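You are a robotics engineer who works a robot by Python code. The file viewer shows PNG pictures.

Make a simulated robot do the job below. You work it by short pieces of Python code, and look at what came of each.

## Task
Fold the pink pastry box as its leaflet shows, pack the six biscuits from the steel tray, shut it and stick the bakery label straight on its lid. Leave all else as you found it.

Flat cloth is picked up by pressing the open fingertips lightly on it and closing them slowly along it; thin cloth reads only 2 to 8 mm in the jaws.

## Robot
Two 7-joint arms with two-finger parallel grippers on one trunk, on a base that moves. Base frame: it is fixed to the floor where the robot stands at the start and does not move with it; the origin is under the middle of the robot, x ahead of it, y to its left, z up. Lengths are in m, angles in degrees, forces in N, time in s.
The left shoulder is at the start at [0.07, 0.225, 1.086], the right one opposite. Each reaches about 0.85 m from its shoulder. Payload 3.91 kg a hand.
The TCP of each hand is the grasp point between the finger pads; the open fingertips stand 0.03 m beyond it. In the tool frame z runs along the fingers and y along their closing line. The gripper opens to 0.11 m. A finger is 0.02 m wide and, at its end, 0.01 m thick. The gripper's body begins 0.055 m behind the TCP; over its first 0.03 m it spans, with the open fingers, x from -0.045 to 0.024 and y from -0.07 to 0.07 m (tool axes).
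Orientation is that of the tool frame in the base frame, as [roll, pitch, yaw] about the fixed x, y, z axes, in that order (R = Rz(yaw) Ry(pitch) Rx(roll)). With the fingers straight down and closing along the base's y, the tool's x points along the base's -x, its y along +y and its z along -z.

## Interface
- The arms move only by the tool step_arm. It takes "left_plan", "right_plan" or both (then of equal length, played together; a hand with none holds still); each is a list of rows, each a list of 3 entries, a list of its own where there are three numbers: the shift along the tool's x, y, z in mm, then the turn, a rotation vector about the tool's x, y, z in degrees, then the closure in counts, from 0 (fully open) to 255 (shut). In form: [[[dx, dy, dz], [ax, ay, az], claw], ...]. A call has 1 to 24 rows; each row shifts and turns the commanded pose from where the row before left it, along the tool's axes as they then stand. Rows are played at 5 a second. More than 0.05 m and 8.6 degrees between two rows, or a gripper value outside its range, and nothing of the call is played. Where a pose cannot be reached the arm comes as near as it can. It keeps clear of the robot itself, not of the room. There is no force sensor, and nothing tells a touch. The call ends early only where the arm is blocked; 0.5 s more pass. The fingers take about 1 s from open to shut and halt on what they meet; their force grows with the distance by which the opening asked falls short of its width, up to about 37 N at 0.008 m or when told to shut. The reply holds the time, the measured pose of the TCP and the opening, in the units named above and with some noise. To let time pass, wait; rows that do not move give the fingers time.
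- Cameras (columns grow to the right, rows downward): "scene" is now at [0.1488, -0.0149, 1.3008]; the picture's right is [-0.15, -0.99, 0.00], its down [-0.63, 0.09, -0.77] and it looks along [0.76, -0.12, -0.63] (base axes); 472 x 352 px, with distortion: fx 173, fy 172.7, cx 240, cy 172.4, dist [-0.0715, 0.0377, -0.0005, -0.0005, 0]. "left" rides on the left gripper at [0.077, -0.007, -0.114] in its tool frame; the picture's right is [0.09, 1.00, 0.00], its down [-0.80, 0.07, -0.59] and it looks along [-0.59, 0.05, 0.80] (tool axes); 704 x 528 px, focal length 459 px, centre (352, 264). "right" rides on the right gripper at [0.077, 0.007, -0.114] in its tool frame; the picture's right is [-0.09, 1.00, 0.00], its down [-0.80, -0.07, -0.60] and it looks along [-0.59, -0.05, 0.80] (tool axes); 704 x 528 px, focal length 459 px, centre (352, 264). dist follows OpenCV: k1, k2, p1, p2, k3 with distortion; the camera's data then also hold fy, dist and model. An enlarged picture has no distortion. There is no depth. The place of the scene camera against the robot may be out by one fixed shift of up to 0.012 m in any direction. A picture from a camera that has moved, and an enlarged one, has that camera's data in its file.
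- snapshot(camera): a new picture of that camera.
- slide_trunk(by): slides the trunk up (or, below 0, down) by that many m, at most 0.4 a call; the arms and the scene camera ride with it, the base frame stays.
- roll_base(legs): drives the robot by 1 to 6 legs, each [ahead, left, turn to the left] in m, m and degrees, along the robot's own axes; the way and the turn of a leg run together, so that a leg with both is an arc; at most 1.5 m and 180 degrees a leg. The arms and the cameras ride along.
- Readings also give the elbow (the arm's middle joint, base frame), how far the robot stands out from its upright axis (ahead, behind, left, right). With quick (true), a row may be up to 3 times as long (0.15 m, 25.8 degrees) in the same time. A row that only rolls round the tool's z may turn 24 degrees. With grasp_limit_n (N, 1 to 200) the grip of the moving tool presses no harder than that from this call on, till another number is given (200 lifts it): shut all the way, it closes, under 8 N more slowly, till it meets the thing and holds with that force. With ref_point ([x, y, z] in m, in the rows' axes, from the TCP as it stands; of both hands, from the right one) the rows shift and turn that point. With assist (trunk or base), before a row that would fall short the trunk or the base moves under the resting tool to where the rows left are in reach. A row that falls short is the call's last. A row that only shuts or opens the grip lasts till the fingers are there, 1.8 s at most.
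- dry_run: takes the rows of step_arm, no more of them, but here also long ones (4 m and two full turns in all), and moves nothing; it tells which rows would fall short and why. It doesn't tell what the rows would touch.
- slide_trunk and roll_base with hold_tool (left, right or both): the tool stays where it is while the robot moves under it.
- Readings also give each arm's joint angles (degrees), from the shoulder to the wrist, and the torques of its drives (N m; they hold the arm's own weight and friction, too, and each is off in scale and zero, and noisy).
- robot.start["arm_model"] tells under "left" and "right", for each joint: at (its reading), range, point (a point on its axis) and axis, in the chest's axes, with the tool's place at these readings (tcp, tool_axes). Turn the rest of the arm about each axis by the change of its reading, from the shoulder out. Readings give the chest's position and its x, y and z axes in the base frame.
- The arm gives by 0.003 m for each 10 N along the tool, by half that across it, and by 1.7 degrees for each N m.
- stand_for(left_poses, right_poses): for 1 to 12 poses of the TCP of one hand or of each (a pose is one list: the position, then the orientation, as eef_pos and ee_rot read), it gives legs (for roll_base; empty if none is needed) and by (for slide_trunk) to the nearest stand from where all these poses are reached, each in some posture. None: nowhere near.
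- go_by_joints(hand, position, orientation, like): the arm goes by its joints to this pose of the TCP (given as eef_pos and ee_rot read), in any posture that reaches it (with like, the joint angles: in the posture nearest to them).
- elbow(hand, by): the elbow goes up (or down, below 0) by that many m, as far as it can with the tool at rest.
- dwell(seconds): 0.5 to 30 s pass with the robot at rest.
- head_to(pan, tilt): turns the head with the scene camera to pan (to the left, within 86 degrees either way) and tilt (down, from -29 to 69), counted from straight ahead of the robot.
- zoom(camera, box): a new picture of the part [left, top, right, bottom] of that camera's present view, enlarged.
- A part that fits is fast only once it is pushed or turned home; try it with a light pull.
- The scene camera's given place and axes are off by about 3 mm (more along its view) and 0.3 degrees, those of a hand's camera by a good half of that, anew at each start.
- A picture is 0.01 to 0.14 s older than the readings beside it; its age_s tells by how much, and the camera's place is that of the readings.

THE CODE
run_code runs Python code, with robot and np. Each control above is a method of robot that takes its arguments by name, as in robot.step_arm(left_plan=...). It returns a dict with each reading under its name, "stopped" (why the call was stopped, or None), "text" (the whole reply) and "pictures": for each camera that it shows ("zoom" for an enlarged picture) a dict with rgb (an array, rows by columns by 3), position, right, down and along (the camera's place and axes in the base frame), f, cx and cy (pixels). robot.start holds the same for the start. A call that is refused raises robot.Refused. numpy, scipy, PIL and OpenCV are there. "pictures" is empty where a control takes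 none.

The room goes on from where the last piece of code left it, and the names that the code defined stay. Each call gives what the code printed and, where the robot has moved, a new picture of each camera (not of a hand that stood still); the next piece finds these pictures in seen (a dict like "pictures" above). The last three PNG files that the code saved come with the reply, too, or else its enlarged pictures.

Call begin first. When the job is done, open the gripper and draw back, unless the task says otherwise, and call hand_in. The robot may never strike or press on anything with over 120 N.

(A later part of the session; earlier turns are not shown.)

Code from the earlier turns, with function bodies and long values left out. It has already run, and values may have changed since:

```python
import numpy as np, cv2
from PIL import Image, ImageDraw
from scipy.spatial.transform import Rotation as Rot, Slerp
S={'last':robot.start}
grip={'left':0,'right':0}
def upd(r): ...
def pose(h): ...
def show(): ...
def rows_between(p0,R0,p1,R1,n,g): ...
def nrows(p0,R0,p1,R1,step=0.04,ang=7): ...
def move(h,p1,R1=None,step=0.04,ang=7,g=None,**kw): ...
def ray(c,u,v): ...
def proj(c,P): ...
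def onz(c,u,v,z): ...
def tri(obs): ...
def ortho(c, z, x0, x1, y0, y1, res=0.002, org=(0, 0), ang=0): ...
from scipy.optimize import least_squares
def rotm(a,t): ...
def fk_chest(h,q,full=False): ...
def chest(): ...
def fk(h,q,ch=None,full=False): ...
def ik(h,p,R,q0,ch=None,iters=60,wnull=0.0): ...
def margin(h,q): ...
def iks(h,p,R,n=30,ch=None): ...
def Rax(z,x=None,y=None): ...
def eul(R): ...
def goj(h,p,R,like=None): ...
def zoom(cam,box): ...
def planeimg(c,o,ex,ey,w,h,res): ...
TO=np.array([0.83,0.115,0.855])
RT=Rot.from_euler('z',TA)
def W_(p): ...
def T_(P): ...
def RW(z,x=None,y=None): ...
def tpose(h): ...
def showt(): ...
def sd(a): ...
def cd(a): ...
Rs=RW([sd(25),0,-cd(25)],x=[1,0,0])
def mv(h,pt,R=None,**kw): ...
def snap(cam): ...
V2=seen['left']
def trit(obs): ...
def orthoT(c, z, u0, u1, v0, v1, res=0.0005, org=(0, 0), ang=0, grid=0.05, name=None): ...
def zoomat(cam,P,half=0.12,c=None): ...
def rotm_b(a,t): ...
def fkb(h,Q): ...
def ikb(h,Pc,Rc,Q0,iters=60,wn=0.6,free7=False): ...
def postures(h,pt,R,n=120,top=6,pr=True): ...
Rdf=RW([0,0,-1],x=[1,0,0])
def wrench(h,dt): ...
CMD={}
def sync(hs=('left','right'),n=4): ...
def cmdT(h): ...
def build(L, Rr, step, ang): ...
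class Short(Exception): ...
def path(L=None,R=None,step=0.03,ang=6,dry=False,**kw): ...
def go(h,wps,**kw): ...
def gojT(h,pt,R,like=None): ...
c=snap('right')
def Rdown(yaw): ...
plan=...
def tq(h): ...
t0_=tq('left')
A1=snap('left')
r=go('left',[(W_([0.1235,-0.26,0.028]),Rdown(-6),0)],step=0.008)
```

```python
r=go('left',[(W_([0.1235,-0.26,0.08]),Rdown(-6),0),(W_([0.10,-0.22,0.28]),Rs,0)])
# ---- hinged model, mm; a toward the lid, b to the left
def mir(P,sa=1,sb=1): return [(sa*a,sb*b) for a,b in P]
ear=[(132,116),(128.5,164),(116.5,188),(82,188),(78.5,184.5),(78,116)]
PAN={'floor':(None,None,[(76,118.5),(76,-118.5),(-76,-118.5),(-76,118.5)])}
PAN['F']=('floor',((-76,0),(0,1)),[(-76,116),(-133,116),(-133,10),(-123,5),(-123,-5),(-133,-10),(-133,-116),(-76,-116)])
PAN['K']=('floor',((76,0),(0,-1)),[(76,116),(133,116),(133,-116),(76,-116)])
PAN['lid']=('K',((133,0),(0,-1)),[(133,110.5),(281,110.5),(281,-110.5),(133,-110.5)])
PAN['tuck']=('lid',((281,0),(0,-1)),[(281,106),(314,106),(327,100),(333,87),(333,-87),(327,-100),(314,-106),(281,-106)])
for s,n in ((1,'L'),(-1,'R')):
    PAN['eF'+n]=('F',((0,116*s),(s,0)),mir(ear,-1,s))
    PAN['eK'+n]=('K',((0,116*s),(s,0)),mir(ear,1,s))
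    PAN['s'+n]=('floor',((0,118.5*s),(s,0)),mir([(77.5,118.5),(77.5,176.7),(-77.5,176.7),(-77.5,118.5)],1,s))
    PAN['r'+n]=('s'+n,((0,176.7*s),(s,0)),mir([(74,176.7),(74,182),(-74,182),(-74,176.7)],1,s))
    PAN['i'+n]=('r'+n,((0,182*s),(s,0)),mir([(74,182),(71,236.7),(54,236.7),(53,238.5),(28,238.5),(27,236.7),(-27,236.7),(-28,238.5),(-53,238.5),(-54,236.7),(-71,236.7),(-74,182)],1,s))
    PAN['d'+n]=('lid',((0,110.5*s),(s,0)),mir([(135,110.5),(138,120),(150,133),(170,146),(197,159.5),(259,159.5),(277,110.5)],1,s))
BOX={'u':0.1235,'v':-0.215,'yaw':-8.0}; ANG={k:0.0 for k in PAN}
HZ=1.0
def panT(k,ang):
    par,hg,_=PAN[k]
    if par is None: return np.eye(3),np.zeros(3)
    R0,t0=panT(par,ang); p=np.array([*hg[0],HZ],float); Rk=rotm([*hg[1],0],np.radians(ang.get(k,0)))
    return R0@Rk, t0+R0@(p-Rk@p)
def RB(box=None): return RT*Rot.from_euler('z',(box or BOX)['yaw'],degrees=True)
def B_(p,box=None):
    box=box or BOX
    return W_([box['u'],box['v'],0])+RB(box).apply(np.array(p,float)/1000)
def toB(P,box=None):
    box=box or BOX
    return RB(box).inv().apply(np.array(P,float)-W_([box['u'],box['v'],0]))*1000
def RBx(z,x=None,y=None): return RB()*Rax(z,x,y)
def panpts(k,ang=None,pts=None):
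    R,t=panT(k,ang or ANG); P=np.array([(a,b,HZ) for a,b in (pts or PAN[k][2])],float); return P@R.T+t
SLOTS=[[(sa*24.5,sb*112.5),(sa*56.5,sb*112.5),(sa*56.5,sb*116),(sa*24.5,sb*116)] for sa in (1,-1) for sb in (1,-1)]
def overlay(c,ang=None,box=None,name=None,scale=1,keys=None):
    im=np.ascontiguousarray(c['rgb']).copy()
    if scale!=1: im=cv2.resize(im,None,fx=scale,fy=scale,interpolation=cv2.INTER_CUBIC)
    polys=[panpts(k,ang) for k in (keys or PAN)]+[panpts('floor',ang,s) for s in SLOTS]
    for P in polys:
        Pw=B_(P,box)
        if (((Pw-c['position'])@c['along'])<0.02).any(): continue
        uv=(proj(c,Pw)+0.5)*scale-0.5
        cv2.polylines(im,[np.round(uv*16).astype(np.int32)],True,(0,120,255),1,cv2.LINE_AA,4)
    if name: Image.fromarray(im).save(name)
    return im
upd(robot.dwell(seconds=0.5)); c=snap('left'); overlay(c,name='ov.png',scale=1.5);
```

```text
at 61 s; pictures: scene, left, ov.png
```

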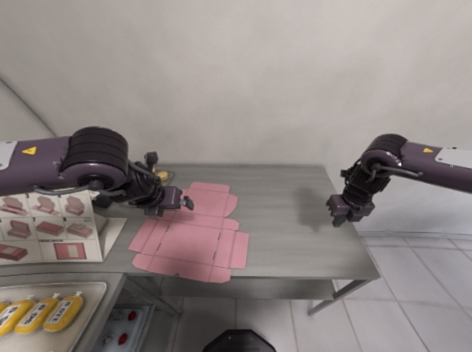

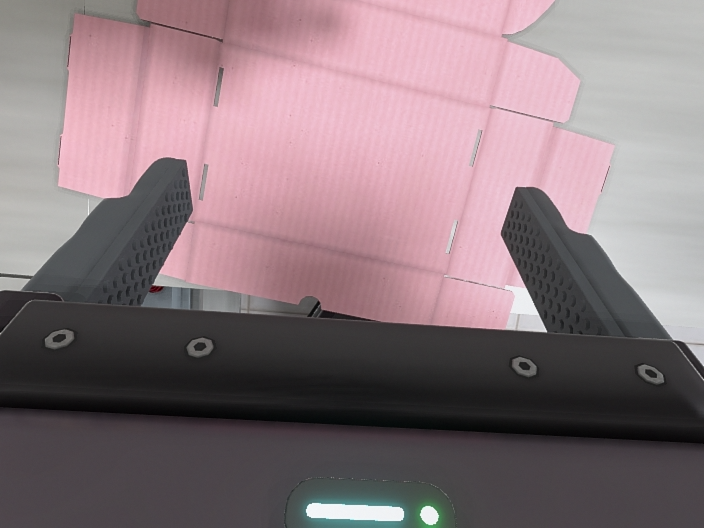

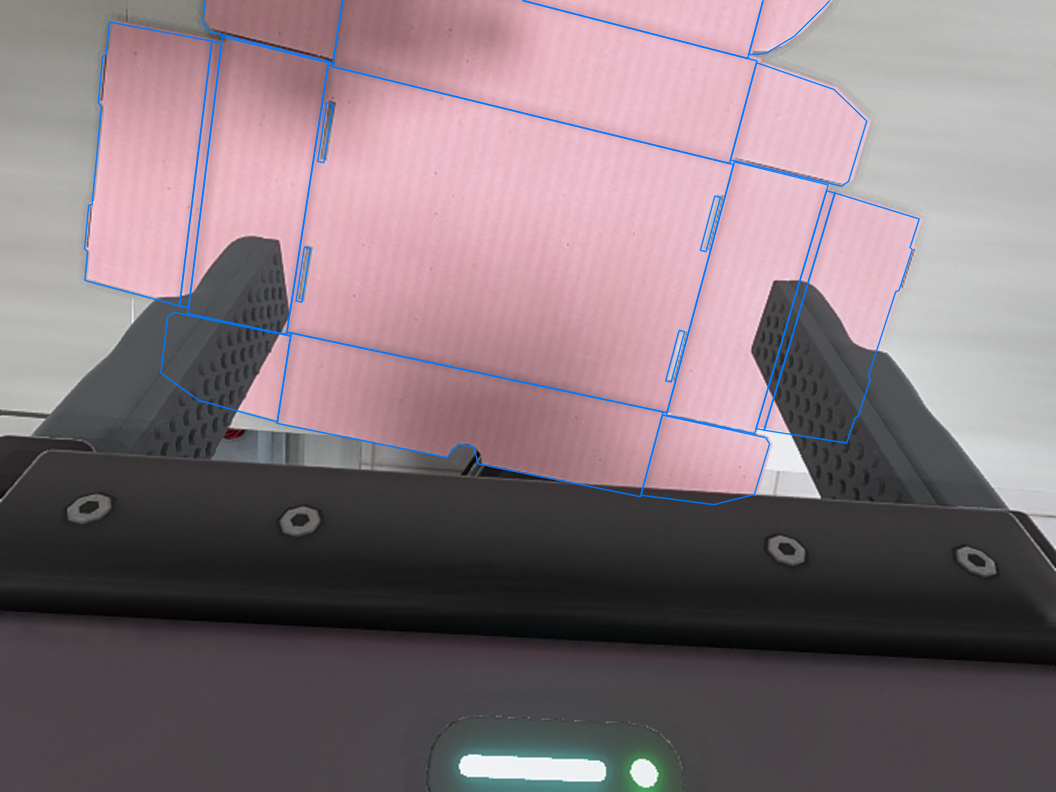

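```python
def tipTCP(P,R,off=(0,0,0.0305)): return np.array(P)-R.apply(off)
def simik(h,wps,q0=None,ch=None,pr=True):
    q=np.array(q0 if q0 is not None else S['last'][h+'_joint angles'],float); out=[]
    for w in wps:
        q,e=ik(h,w[0],w[1],q,ch,wnull=0.3); out.append((q,e))
        if pr: print(h,T_(w[0]).round(3),q.round(0),'err %.4f mg %.0f'%(e,margin(h,q)),'elb',T_(fk(h,q,ch,True)[2][3]).round(2))
    return out
for az in (0,25):
  for el in (45,55):
    Rp=RBx([cd(el)*cd(az),cd(el)*sd(az),-sd(el)],x=[0,0,1])
    print(az,el)
    wps=[(tipTCP(B_(p),Rp,(0.01,0,0.0305)),Rp,255) for p in ([-150,-95,100],[-150,-95,-25],[-117,-95,-25],[-117,-95,10],[-76,-95,45],[-45,-95,35])]
    simik('right',wps); print(go('right',wps,dry=True)['text'])
```

```text
0 45
right [-0.067 -0.284  0.114] [  91.  -23. -117.  102.  -84.  -36.   46.] err 0.0796 mg 0 elb [-0.01 -0.51  0.46]
right [-0.067 -0.284 -0.011] [  36.   -8. -104.   81.  -43.  -98.  -27.] err 0.0000 mg 15 elb [-0.11 -0.58  0.22]
right [-0.034 -0.289 -0.011] [  39.   -6. -104.   81.  -36.  -94.  -35.] err 0.0000 mg 17 elb [-0.1  -0.59  0.23]
right [-0.034 -0.289  0.024] [ 38.  -3. -99.  88. -33. -99. -42.] err 0.0000 mg 16 elb [-0.1  -0.61  0.23]
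right [ 0.007 -0.295  0.059] [ 40.   0. -93.  92. -30. -99. -51.] err 0.0000 mg 16 elb [-0.09 -0.62  0.24]
right [ 0.037 -0.299  0.049] [ 43.   1. -93.  88. -29. -94. -53.] err 0.0000 mg 21 elb [-0.08 -0.63  0.24]
right hand would fall short: row 1, 2, 3, 4, 5, 6 (row 1: the arm would meet the robot's body; short by 0.127 m and 12.0 degrees; another posture of the arm reaches the last pose; with assist the robot looks for a place from which the rows are in reach)
0 55
right [-0.064 -0.285  0.119] [  92.  -23. -113.  102.  -84.  -28.   45.] err 0.0467 mg 0 elb [-0.01 -0.51  0.47]
right [-0.064 -0.285 -0.006] [  56.  -23. -117.   74.  -84.  -58.   27.] err 0.0160 mg 0 elb [-0.06 -0.51  0.31]
right [-0.031 -0.289 -0.006] [ 35.  -5. -89.  80. -59. -90. -24.] err 0.0000 mg 18 elb [-0.11 -0.6   0.22]
right [-0.031 -0.289  0.029] [ 31.  -1. -86.  90. -38. -97. -49.] err 0.0000 mg 18 elb [-0.13 -0.62  0.21]
right [ 0.01  -0.295  0.064] [ 32.   1. -80.  94. -30. -97. -63.] err 0.0000 mg 18 elb [-0.12 -0.63  0.21]
right [ 0.04  -0.299  0.054] [ 34.   2. -79.  90. -28. -93. -66.] err 0.0000 mg 22 elb [-0.11 -0.63  0.22]
right hand would fall short: row 1, 2, 3, 4, 5, 6 (row 1: the arm would meet the robot's body; short by 0.083 m and 6.0 degrees; another posture of the arm reaches the last pose; with assist the robot looks for a place from which the rows are in reach)
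25 45
right [-0.066 -0.297  0.114] [  88.  -23. -119.  109.  -84.  -50.   33.] err 0.0225 mg 0 elb [-0.01 -0.51  0.45]
right [-0.066 -0.297 -0.011] [  55.   -5. -122.   95.  -38.  -80.  -30.] err 0.0000 mg 18 elb [-0.04 -0.6   0.29]
right [-0.033 -0.301 -0.011] [  58.   -1. -122.   95.  -25.  -77.  -44.] err 0.0000 mg 22 elb [-0.03 -0.62  0.3 ]
right [-0.033 -0.301  0.024] [  56.    3. -115.  101.  -29.  -81.  -47.] err 0.0000 mg 26 elb [-0.04 -0.64  0.29]
right [ 0.008 -0.307  0.059] [  56.    9. -105.  104.  -32.  -79.  -53.] err 0.0000 mg 32 elb [-0.04 -0.67  0.29]
right [ 0.038 -0.311  0.049] [  58.   11. -107.  101.  -25.  -74.  -59.] err 0.0000 mg 34 elb [-0.03 -0.68  0.3 ]
right hand would fall short: row 1, 2, 3 (row 1: the arm would meet the robot's body; short by 0.095 m and 10.0 degrees; another posture of the arm reaches the last pose; with assist the robot looks for a place from which the rows are in reach)
25 55
right [-0.063 -0.296  0.119] [  92.  -23. -114.  109.  -82.  -38.   30.] err 0.0001 mg 0 elb [-0.01 -0.51  0.47]
right [-0.063 -0.296 -0.006] [  48.    2. -107.   95.  -46.  -76.  -39.] err 0.0000 mg 25 elb [-0.06 -0.63  0.26]
right [-0.03  -0.3   -0.006] [  47.    6. -104.   95.  -34.  -74.  -55.] err 0.0000 mg 29 elb [-0.06 -0.66  0.26]
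right [-0.03  -0.3    0.029] [ 42.   9. -95. 101. -37. -79. -61.] err 0.0000 mg 32 elb [-0.08 -0.67  0.24]
right [ 0.01  -0.306  0.064] [ 38.  11. -82. 103. -41. -80. -70.] err 0.0000 mg 34 elb [-0.1  -0.68  0.23]
right [ 0.041 -0.31   0.054] [ 41.  12. -83.  99. -39. -75. -72.] err 0.0000 mg 35 elb [-0.09 -0.69  0.24]
right hand would fall short: row 1, 2 (row 1: the arm would meet the robot's body; short by 0.054 m and 4.0 degrees; another posture of the arm reaches the last pose; with assist the robot looks for a place from which the rows are in reach)
at 61 s; pictures: scene
```

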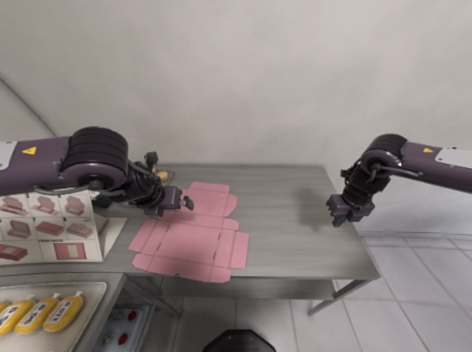

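```python
r=upd(robot.roll_base(legs=[[-0.07,0.07,0]])); sync(); showt()
az,el=30,50
Rp=RBx([cd(el)*cd(az),cd(el)*sd(az),-sd(el)],x=[0,0,1])
wps=[(tipTCP(B_(p),Rp,(0.01,0,0.0305)),Rp,255) for p in ([-160,-200,100],[-160,-95,-25],[-117,-95,-25],[-117,-95,10],[-76,-95,45],[-45,-95,35])]
simik('right',wps); print(go('right',wps,dry=True)['text'])
Rh=RBx([0.15,-0.3,-1],x=[1,0,0])
wl=[(tipTCP(B_(p),Rh),Rh,255) for p in ([0,40,100],[0,40,0])]
simik('left',wl); print(go('left',wl,dry=True)['text'])
```

```text
left T [ 0.03   -0.1497  0.2803] x [ 0.91 -0.    0.42] y [-0. -1.  0.] z [ 0.42 -0.   -0.91] w 0.1101 q [122.1, 55.7, -112.5, 130.5, -74.5, -7.6, -17.2]
right T [ 0.031  -0.6703  0.2004] x [ 1. -0.  0.] y [-0. -1. -0.] z [ 0.  0. -1.] w 0.0001 q [118.6, 61.4, -126.2, 108.0, -75.5, 9.1, -46.3]
t 65.0 chestT [-0.4165 -0.3489  0.4662] hdg -35.7
right [-0.088 -0.401  0.117] [  74.   42. -115.  137.  -37.  -68.  -50.] err 0.0002 mg 7 elb [-0.13 -0.76  0.39]
right [-0.073 -0.297 -0.008] [  59.   18. -121.  106.   -6.  -67.  -71.] err 0.0000 mg 26 elb [-0.11 -0.65  0.31]
right [-0.031 -0.303 -0.008] [  49.   25. -108.  102.    1.  -62.  -91.] err 0.0000 mg 39 elb [-0.14 -0.68  0.28]
right [-0.031 -0.303  0.027] [  46.   28. -100.  108.   -3.  -66.  -94.] err 0.0000 mg 36 elb [-0.15 -0.69  0.27]
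right [ 0.01  -0.309  0.062] [ 44.  29. -86. 108. -20. -64. -90.] err 0.0000 mg 36 elb [-0.16 -0.7   0.27]
right [ 0.04  -0.313  0.052] [ 45.  28. -85. 103. -21. -60. -90.] err 0.0000 mg 41 elb [-0.15 -0.7   0.28]
every row is in reach
left [ 0.126 -0.166  0.129] [ 85.  45. -99.  86. -61.   7. -55.] err 0.0000 mg 23 elb [-0.13  0.08  0.44]
left [ 0.126 -0.166  0.029] [ 68.  41. -91.  75. -56.   0. -66.] err 0.0000 mg 28 elb [-0.13  0.06  0.38]
every row is in reach
at 65 s; pictures: scene, right, left
```

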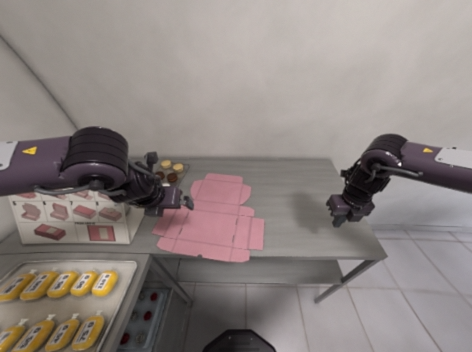

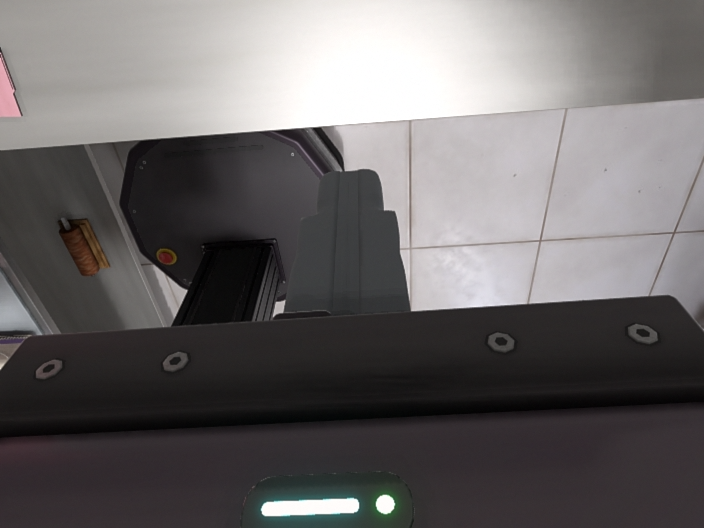

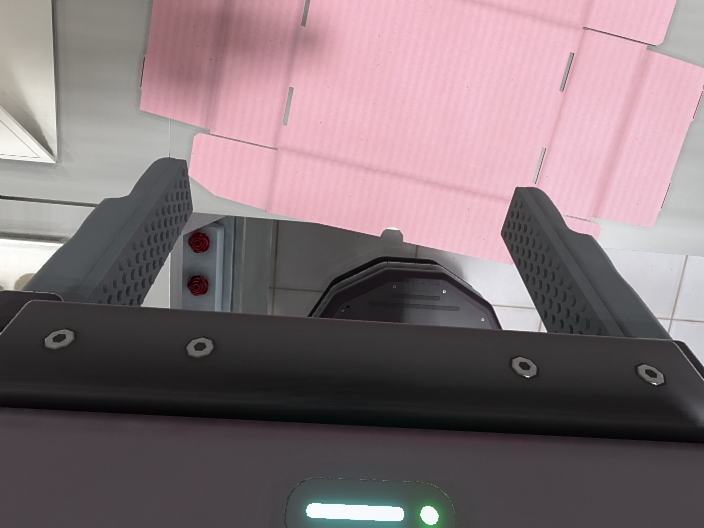

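```python
def boxpts(x,y,z,n=(2,2,2)):
    return np.array([[a,b,c] for a in np.linspace(*x,n[0]) for b in np.linspace(*y,n[1]) for c in np.linspace(*z,n[2])])
def fingerpts(w,side):
    # tool frame, m
    P=[]
    for y,z in ((0,0.0305),(0.005,0.0305),(0.008,0.029),(0.010,0.023),(0.010,0.012),(0.010,0.002),(0.014,0.002),(0.014,-0.012),(0.014,-0.026),(0.014,-0.04),(0.014,-0.055),(0,0.02),(0,0.01),(0,0),(0,-0.012),(0,-0.026),(0,-0.04),(0,-0.055)):
        for x in (-0.01,0,0.01): P.append((x,side*(w/2+y),z))
    return np.array(P)
def handparts(w):
    d={'f+':fingerpts(w,1),'f-':fingerpts(w,-1),
       'body':boxpts((-0.045,0.026),(-0.07,0.07),(-0.115,-0.055),(6,11,5)),
       'cam':boxpts((0.03,0.11),(-0.035,0.035),(-0.16,-0.095),(6,5,5))}
    th=np.radians(np.arange(0,360,20))
    d['wrist']=np.array([[0.052*np.cos(t),0.052*np.sin(t),z] for t in th for z in np.arange(-0.24,-0.11,0.015)])
    return d
def width(g): return 0.11*(1-g/255)
def support(R,n,w=0,sides=(1,-1)):
    P=np.vstack([fingerpts(w,s) for s in sides]); P=P[P[:,2]>0.02]; d=R.apply(P)@n
    m=d>d.max()-0.0004; return P[m].mean(0)
def force(h,t0): return wrench(h,tq(h)-t0).round(1)
c=seen['left']; overlay(c,name='ov.png',scale=1.5)
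Rh=RBx([0,0,-1],x=[1,0,0])
lead=(0.01,0.007,0.030)
def tp(p,R,off): return (tipTCP(B_(p),R,off),R,None)
path(L=[(B_([-5,40,120]),Rh,0),(B_([-5,40,45]),Rh,0)],R=[tp([-160,-250,120],Rp,lead),tp([-170,-120,40],Rp,lead)])
go('left',[(B_([-5,40,36]),Rh,0)],step=0.005); tL=tq('left')
go('left',[(B_([-5,40,27]),Rh,0)],step=0.003); print(force('left',tL))
go('right',[tp([-170,-95,-30],Rp,lead),tp([-140,-95,-30],Rp,lead)],step=0.02); showt()
```

```text
['right hand out of reach, approached as far as the arm can: row 8 (row 8: joint 4 at its end (1 is at the shoulder); short by 0.006 m and 1.0 degrees)']
left T [ 0.1131 -0.171   0.1368] x [ 0.99 -0.12  0.05] y [-0.12 -0.99 -0.01] z [ 0.05 -0.   -1.  ] w 0.1101 q [101.4, 32.0, -119.3, 89.0, -65.2, 7.5, -40.2]
right T [-0.0803 -0.4747  0.1468] x [0.78 0.26 0.57] y [ 0.32 -0.95 -0.02] z [ 0.53  0.2  -0.82] w 0.0001 q [56.2, 64.6, -86.1, 144.4, -52.8, -56.0, -53.8]
t 68.2 chestT [-0.4152 -0.3489  0.4664] hdg -35.7
Traceback (most recent call last):
  File "code29", line 26, in <module>
    path(L=[(B_([-5,40,120]),Rh,0),(B_([-5,40,45]),Rh,0)],R=[tp([-160,-250,120],Rp,lead),tp([-170,-120,40],Rp,lead)])
    ~~~~^^^^^^^^^^^^^^^^^^^^^^^^^^^^^^^^^^^^^^^^^^^^^^^^^^^^^^^^^^^^^^^^^^^^^^^^^^^^^^^^^^^^^^^^^^^^^^^^^^^^^^^^^^^^^
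  File "code23", line 42, in path
    showt(); raise Short()
             ^^^^^^^^^^^^^
Short
at 68 s; pictures: scene, right, left, ov.png
```

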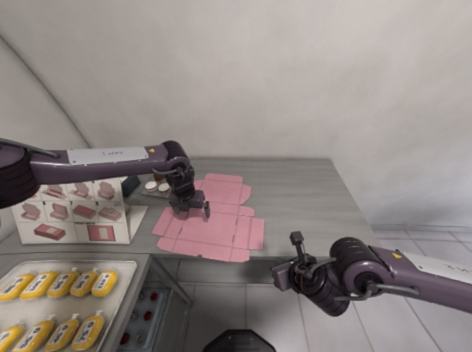

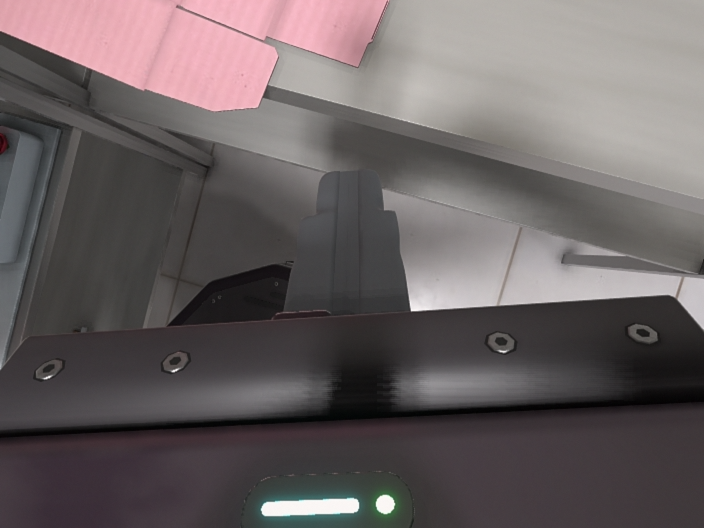

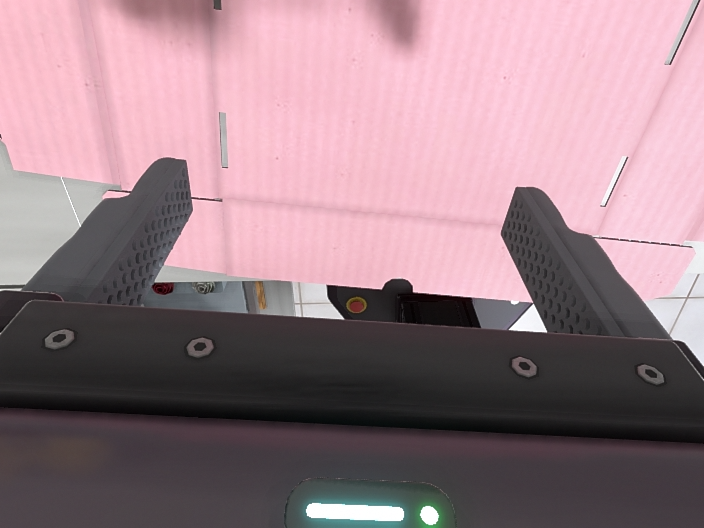

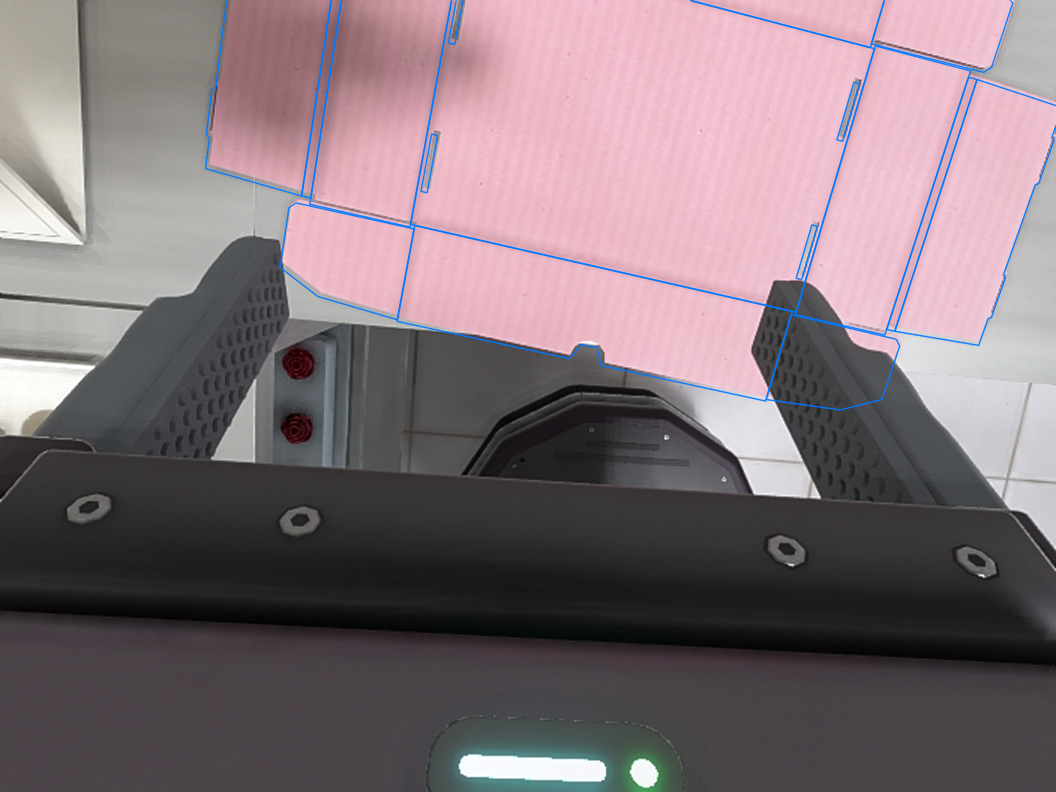

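```python
sync(n=3)
def chk(L=None,R=None):
    t=path(L,R,dry=True)['text']
    if 'every row is in reach' not in t: print(t); raise Short()
def cpath(L=None,R=None,**kw):
    chk(L,R); return path(L,R,**kw)
def cgo(h,wps,**kw): return cpath(**{'L' if h=='left' else 'R':wps},**kw)
cpath(L=[(B_([-5,40,100]),Rh,0),(B_([-5,40,45]),Rh,0)],R=[tp([-160,-170,70],Rp,lead),tp([-165,-110,30],Rp,lead)])
go('left',[(B_([-5,40,36]),Rh,0)],step=0.005); tL=tq('left')
go('left',[(B_([-5,40,27]),Rh,0)],step=0.003); print(force('left',tL))
cgo('right',[tp([-168,-95,-30],Rp,lead),tp([-140,-95,-30],Rp,lead)],step=0.02); showt()
```

```text
[-0.7  0.2  7.2]
left T [ 0.1224 -0.1743  0.0318] x [ 0.99 -0.14 -0.  ] y [-0.14 -0.99  0.  ] z [-0. -0. -1.] w 0.1101 q [88.4, 23.2, -123.2, 72.1, -57.0, 8.3, -46.5]
right T [-0.0551 -0.2909 -0.0153] x [0.71 0.29 0.64] y [ 0.37 -0.93  0.01] z [ 0.59  0.23 -0.77] w 0.0001 q [59.7, 16.2, -120.2, 102.0, -9.9, -65.2, -67.3]
t 76.3 chestT [-0.4171 -0.3469  0.4674] hdg -35.7
at 76 s; pictures: scene, right, left
```

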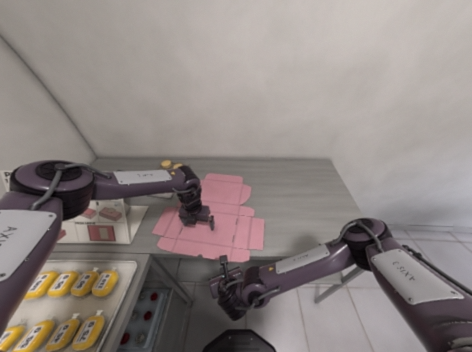

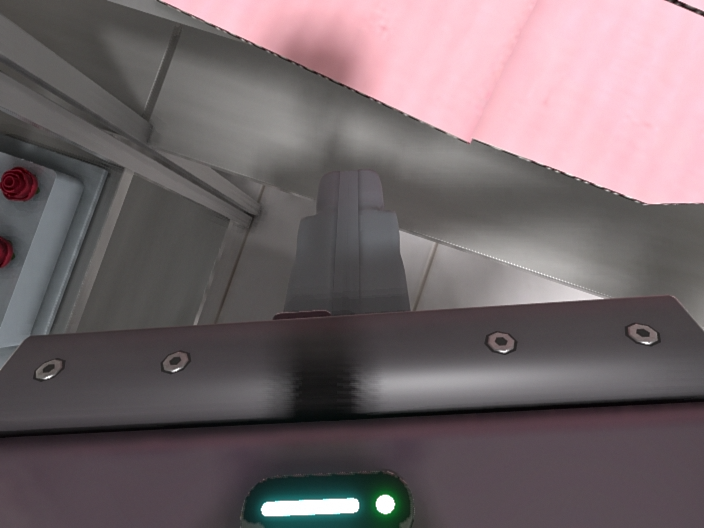

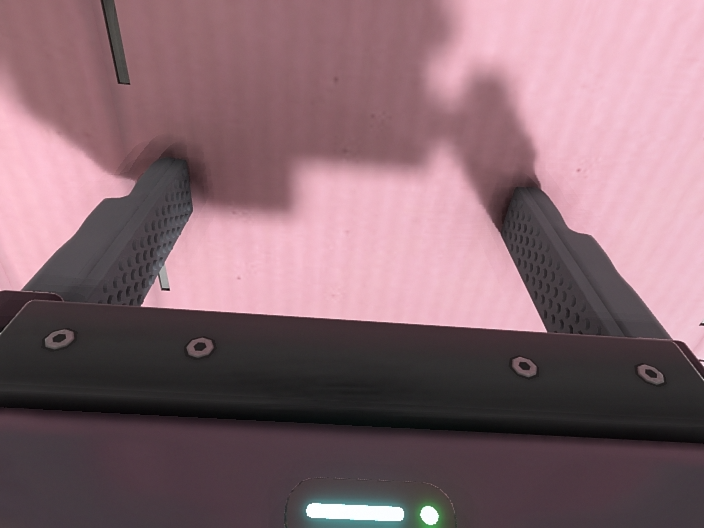

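```python
go('left',[(B_([-5,40,23]),Rh,0)],step=0.003); print('L',force('left',tL))
go('right',[tp([-120,-95,-30],Rp,lead)],step=0.006); tR=tq('right')
for p in ([-120,-95,-15],[-120,-95,-5],[-120,-95,6],[-114,-95,20]):
    go('right',[tp(p,Rp,lead)],step=0.005); print(p,'R',force('right',tR),'L',force('left',tL))
zoomat('scene',B_([-30,0,20]),0.16);
```

```text
L [-3.3  3.1 17.8]
[-120, -95, -15] R [-0.2 -0.6  1.3] L [-2.4  2.2 15.8]
[-120, -95, -5] R [-0.4 -0.8  0.4] L [-2.8  2.6 15.7]
[-120, -95, 6] R [-0.1  0.6 -1.9] L [-3.4  2.5 16.4]
[-114, -95, 20] R [-2.1 -2.6  0.2] L [-0.4  2.  14.3]
at 82 s; pictures: scene, right, 115_zoom.png
```

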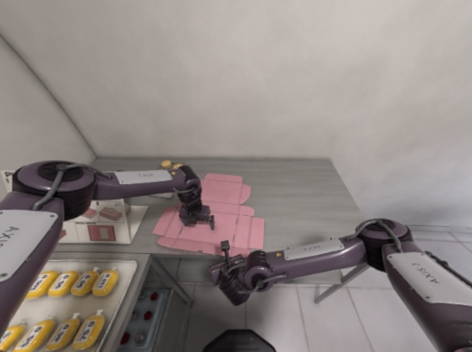

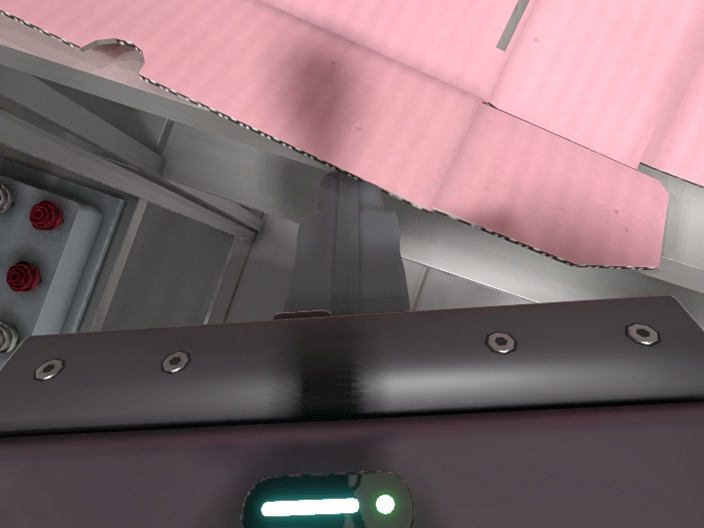

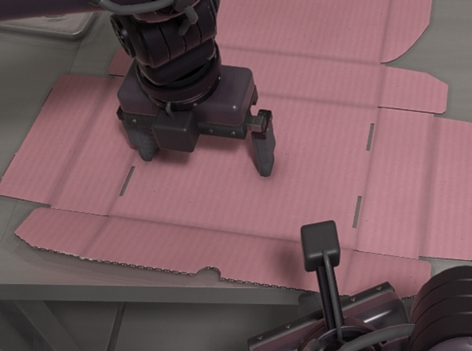

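```python
def arcF(th,r=42,b=-95,off=1.0): return [-76-r*cd(th)-off*sd(th),b,1+r*sd(th)-off*cd(th)]
for ths in ((35,45,55),(65,75),(85,92,100)):
    go('right',[tp(arcF(t),Rp,lead) for t in ths],step=0.005); print(ths,'R',force('right',tR),'L',force('left',tL))
upd(robot.dwell(seconds=0.5))
ANG['F']=100
za=zoomat('scene',B_([-30,0,20]),0.16); overlay(za,name='ov1.png',scale=2)
ca=snap('right'); overlay(ca,name='ov2.png',scale=1.5)
go('right',[tp(arcF(t),Rp,lead) for t in (85,70)]+[tp([-140,-95,45],Rp,lead)],step=0.006)
upd(robot.dwell(seconds=1.0))
cb=snap('right'); overlay(cb,name='ov3.png',scale=1.5);
```

```text
(35, 45, 55) R [-3.7 -2.1  1.2] L [ 0.9  1.3 14.2]
(65, 75) R [-4.1 -0.2  0.5] L [ 1.8  1.  13.7]
(85, 92, 100) R [-3.2  1.   1.5] L [ 1.6  0.4 12. ]
at 91 s; pictures: scene, right, ov1.png, ov2.png, ov3.png
```

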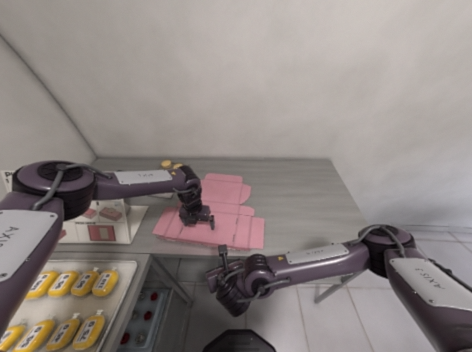

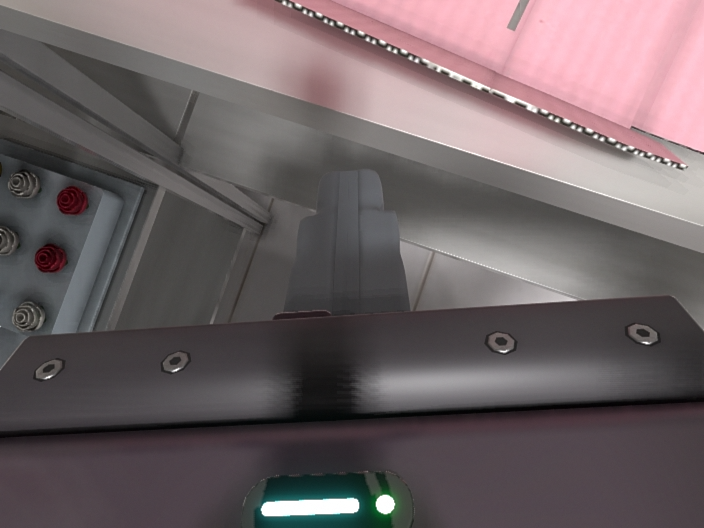

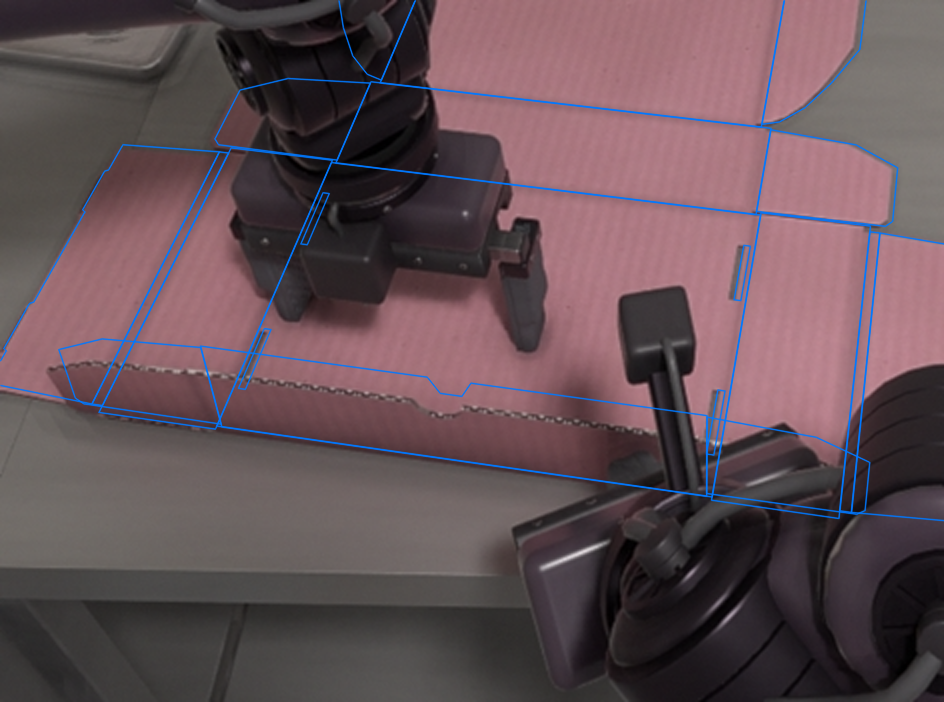

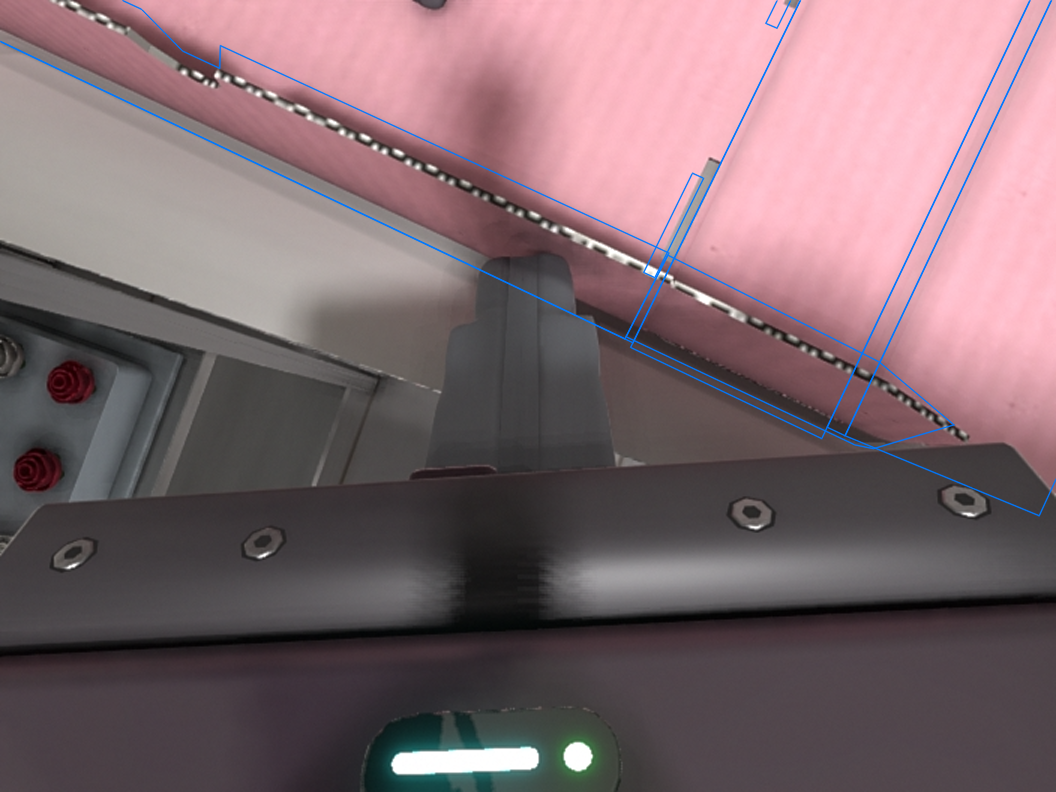

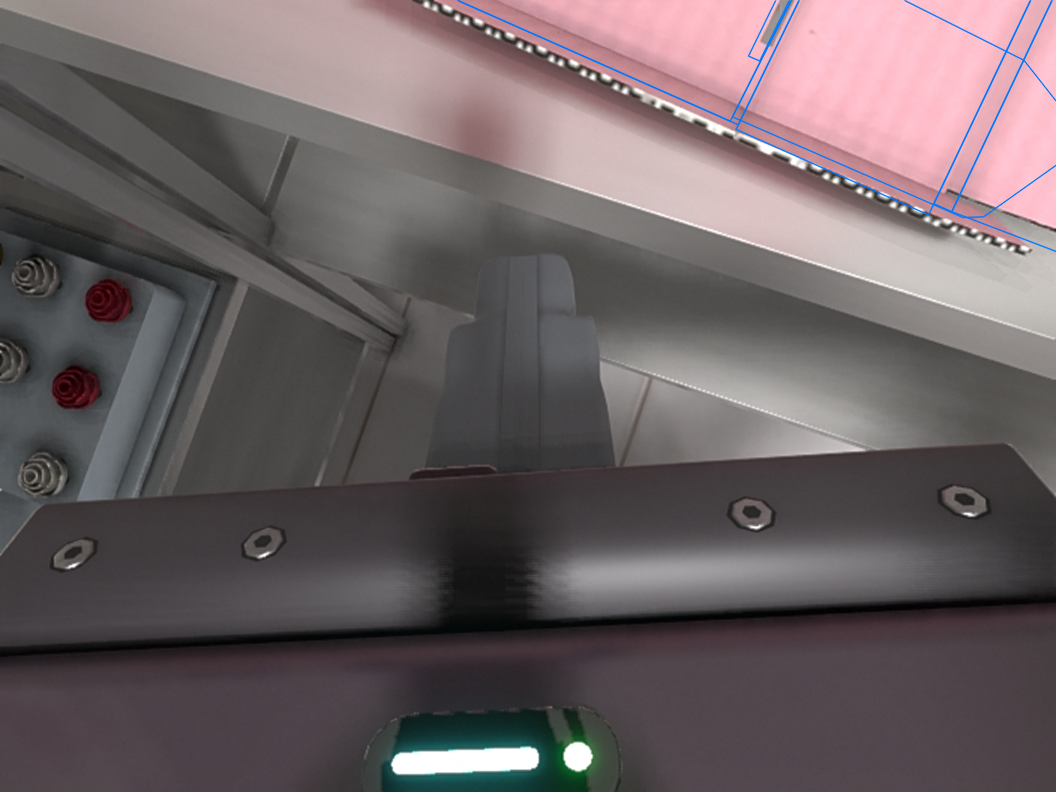

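```python
def fit(obs,keys=(),pose_=True,apply=False,pr=True):
    # obs: (cam,panel,(a,b),(u,v)) point, or (cam,panel,((a,b),(a,b)),(u,v)) point on a line
    def unpack(x):
        box=dict(BOX); ang=dict(ANG); i=0
        if pose_: box['u']+=x[0]/1000; box['v']+=x[1]/1000; box['yaw']+=x[2]; i=3
        for k,v in zip(keys,x[i:]): ang[k]=v
        return box,ang
    def res(x):
        box,ang=unpack(x); out=[]
        for c,k,ab,uv in obs:
            if np.ndim(ab)==1:
                P=B_(panpts(k,ang,[ab]),box); s=((P[0]-c['position'])@c['along'])/c['f']*1000
                out+=list((proj(c,P)[0]-uv)*s)
            else:
                P=B_(panpts(k,ang,list(ab)),box); s=((P.mean(0)-c['position'])@c['along'])/c['f']*1000
                q=proj(c,P); d=q[1]-q[0]; d/=np.linalg.norm(d); e=np.array(uv)-q[0]; out.append((d[0]*e[1]-d[1]*e[0])*s)
        if pose_: out+=list(0.02*np.array(x[:3]))
        return np.array(out)
    x0=([0,0,0] if pose_ else [])+[ANG[k] for k in keys]
    s=least_squares(res,x0); box,ang=unpack(s.x)
    if pr: print({k:round(float(v),4) for k,v in box.items()},{k:round(float(ang[k]),1) for k in keys},'res mm',s.fun.round(1))
    if apply: BOX.update(box); ANG.update(ang)
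    return box,ang
top=((-133,-116),(-133,-20))
fit([(ca,'floor',(-24.5,-114.2),(475.5,105.5)),(ca,'floor',(24.5,-114.2),(527,4)),(ca,'F',top,(300,126)),(ca,'F',(-133,-116),(446,187)),(ca,'F',(-133,-10),(146,49))],['F'])
fit([(cb,'floor',(-56.5,-114.2),(511,28)),(cb,'sR',(-77.5,-176.7),(631,128)),(cb,'F',top,(350,31)),(cb,'eFR',(-116.5,-188),(685,166))],['F'])
zb=zoomat('scene',B_([-30,0,20]),0.16); ANG['F']=65; overlay(zb,name='ov1.png',scale=2);
```

```text
{'u': 0.1295, 'v': -0.2184, 'yaw': -7.7691} {'F': 86.9} res mm [ 0.8 -0.3 -0.5  0.4 -1.2 -0.   0.7 -0.8  0.2  0.1 -0.1  0. ]
{'u': 0.128, 'v': -0.2161, 'yaw': -7.1353} {'F': 53.8} res mm [ 0.1 -0.6 -0.6  0.3  0.2  0.5  0.1  0.1 -0.   0. ]
at 91 s; pictures: ov1.png
```

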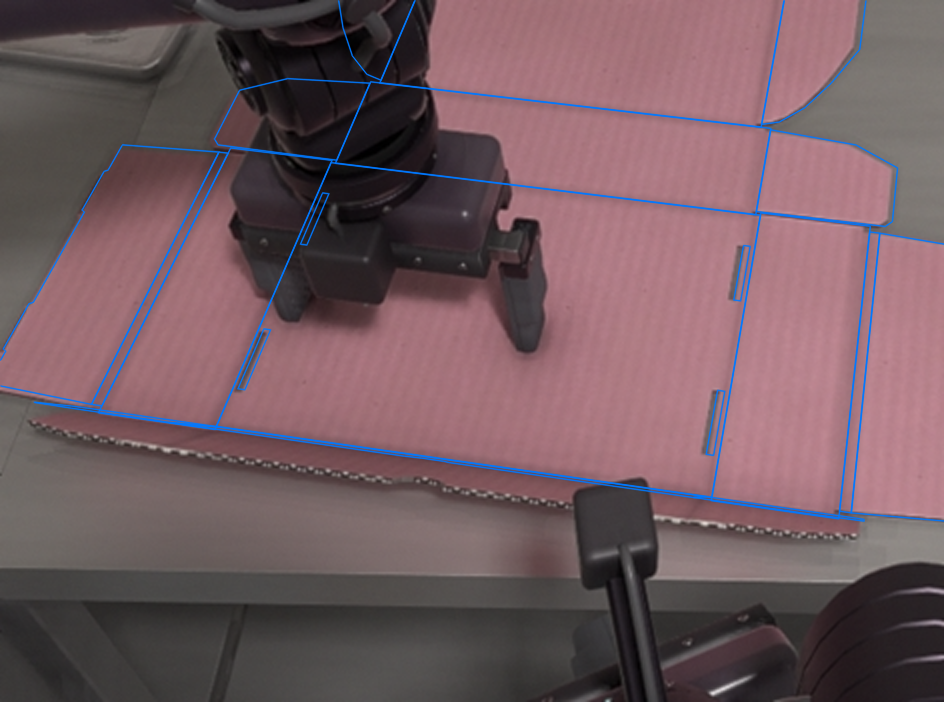

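```python
def pan_frame(k,ang=None):
    R,t=panT(k,ang or ANG); return R,t
def pushpose(k,th,ab,R,sgn=1,off=1.0,w=0,sides=(1,-1),ang=None):
    # fingertip on the outer face (sgn=1: folds up) or inner face (sgn=-1) of panel k at angle th
    A=dict(ang or ANG); A[k]=th; Rm,t=panT(k,A)
    n=Rm[:,2]*sgn; P=Rm@np.array([ab[0],ab[1],HZ])+t-n*off
    s=support(R,RB().apply(n),w,sides)
    return (B_(P)-R.apply(s),R,None)
BOX.update(u=0.126,v=-0.216)
cgo('right',[pushpose('F',t,(-118,-90),Rp,off=0) for t in (45,60,75,90,100,110,120,130)],step=0.005); print('R',force('right',tR),'L',force('left',tL))
upd(robot.dwell(seconds=0.5))
ANG['F']=125
za=zoomat('scene',B_([-30,0,20]),0.16); overlay(za,name='ov1.png',scale=2)
ca=snap('right'); overlay(ca,name='ov2.png',scale=1.5)
go('right',[pushpose('F',t,(-118,-90),Rp,off=0) for t in (115,100,85,70)]+[tp([-120,-95,45],Rp,lead)],step=0.006)
upd(robot.dwell(seconds=1.0)); ANG['F']=85
zb=zoomat('scene',B_([-30,0,20]),0.16); overlay(zb,name='ov3.png',scale=2);
```

```text
R [-2.8  0.8  1.6] L [ 0.9 -0.2 15.7]
at 102 s; pictures: scene, right, ov1.png, ov2.png, ov3.png
```

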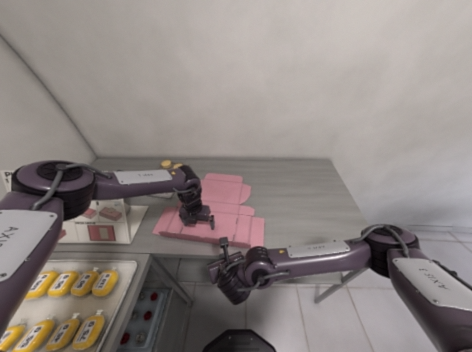

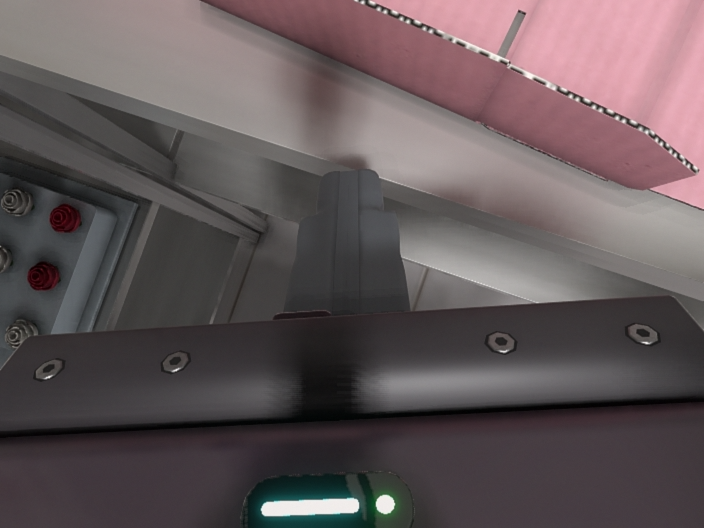

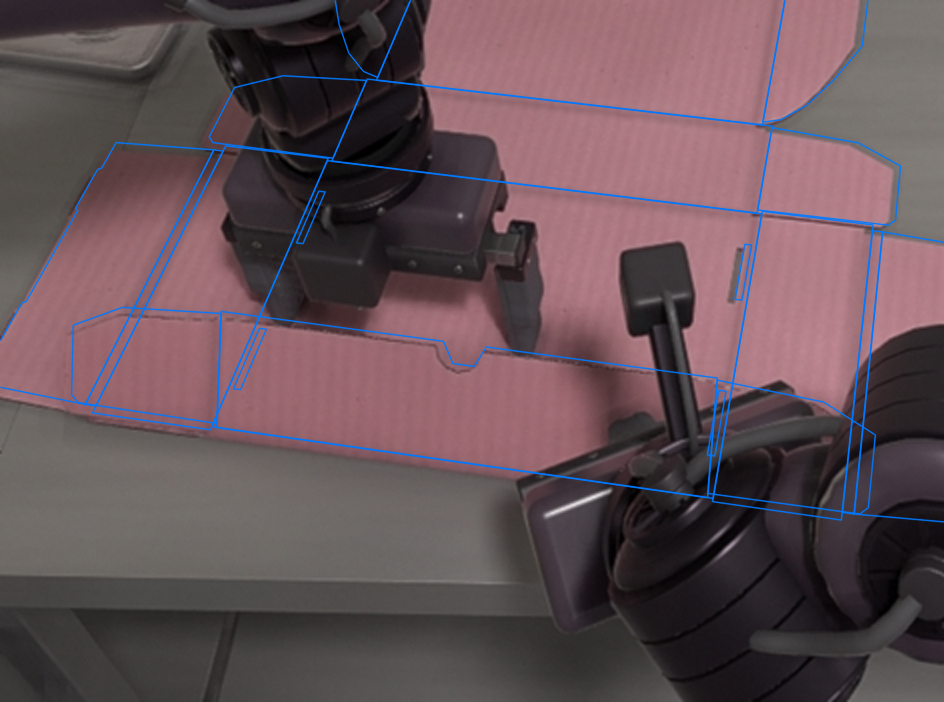

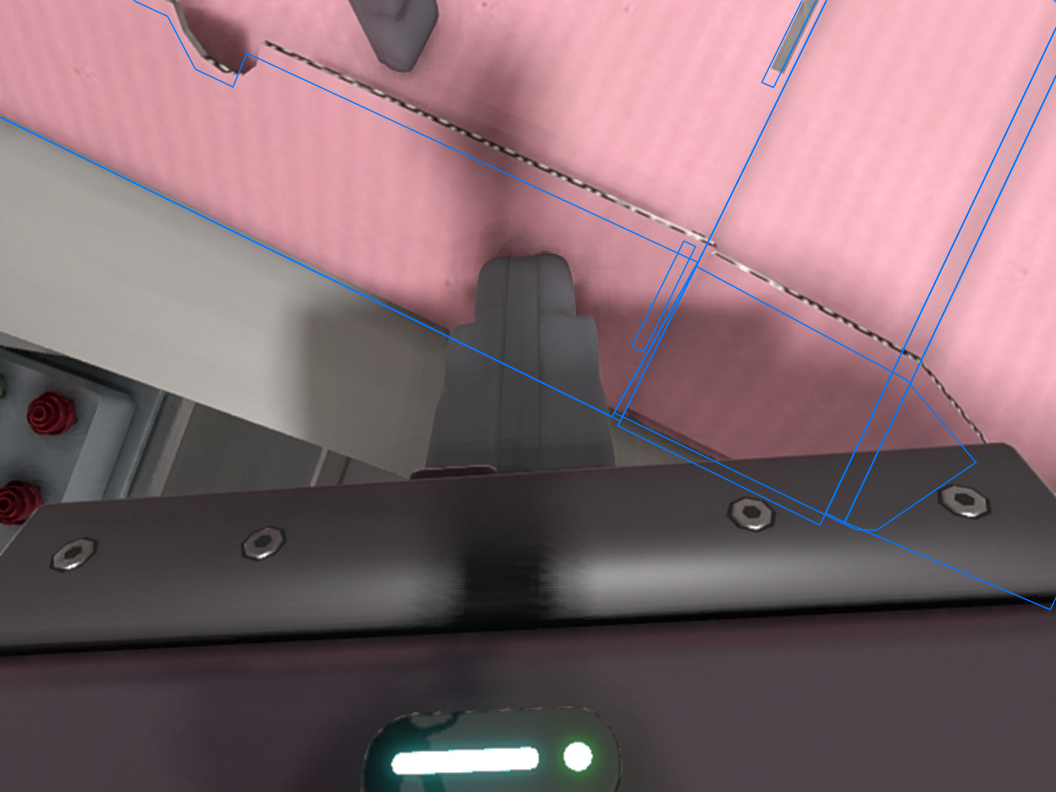

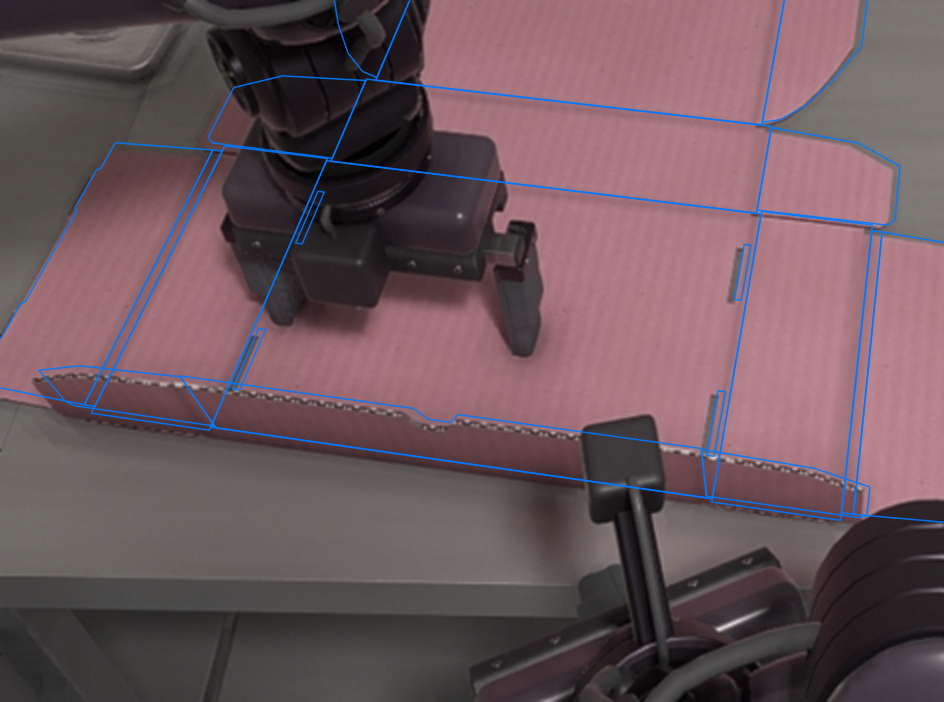

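```python
ANG['F']=84
cpath(L=[(B_([-5,40,60]),Rh,0),(B_([-5,60,170]),Rh,0)],R=[tp([-130,-110,60],Rp,lead),tp([-60,-200,130],Rp,lead)])
CAMT={}
for h in ('left','right'):
    c=snap(h); p,R=pose(h)
    acc=[]
    for i in range(3):
        r=robot.snapshot(camera=h); c=r['pictures'][h]
    print(r.keys())
    upd(robot.dwell(seconds=0.5)); c=snap(h); p,R=pose(h)
    CAMT[h]=(R.inv().apply(c['position']-p), R.inv()*Rot.from_matrix(np.stack([c['right'],c['down'],c['along']],1)))
    print(h,CAMT[h][0],CAMT[h][1].as_matrix().T)
```

```text
dict_keys(['stopped', 'text', 'taken', 'pictures'])
left [ 0.0784 -0.0076 -0.1142] [[ 0.0873  0.9962 -0.0008]
 [-0.8004  0.0697 -0.5954]
 [-0.5931  0.0526  0.8034]]
dict_keys(['stopped', 'text', 'taken', 'pictures'])
right [ 0.079   0.0064 -0.1143] [[-0.0854  0.9964  0.0013]
 [-0.8018 -0.0679 -0.5938]
 [-0.5915 -0.0517  0.8046]]
at 106 s; pictures: scene, right, left
```

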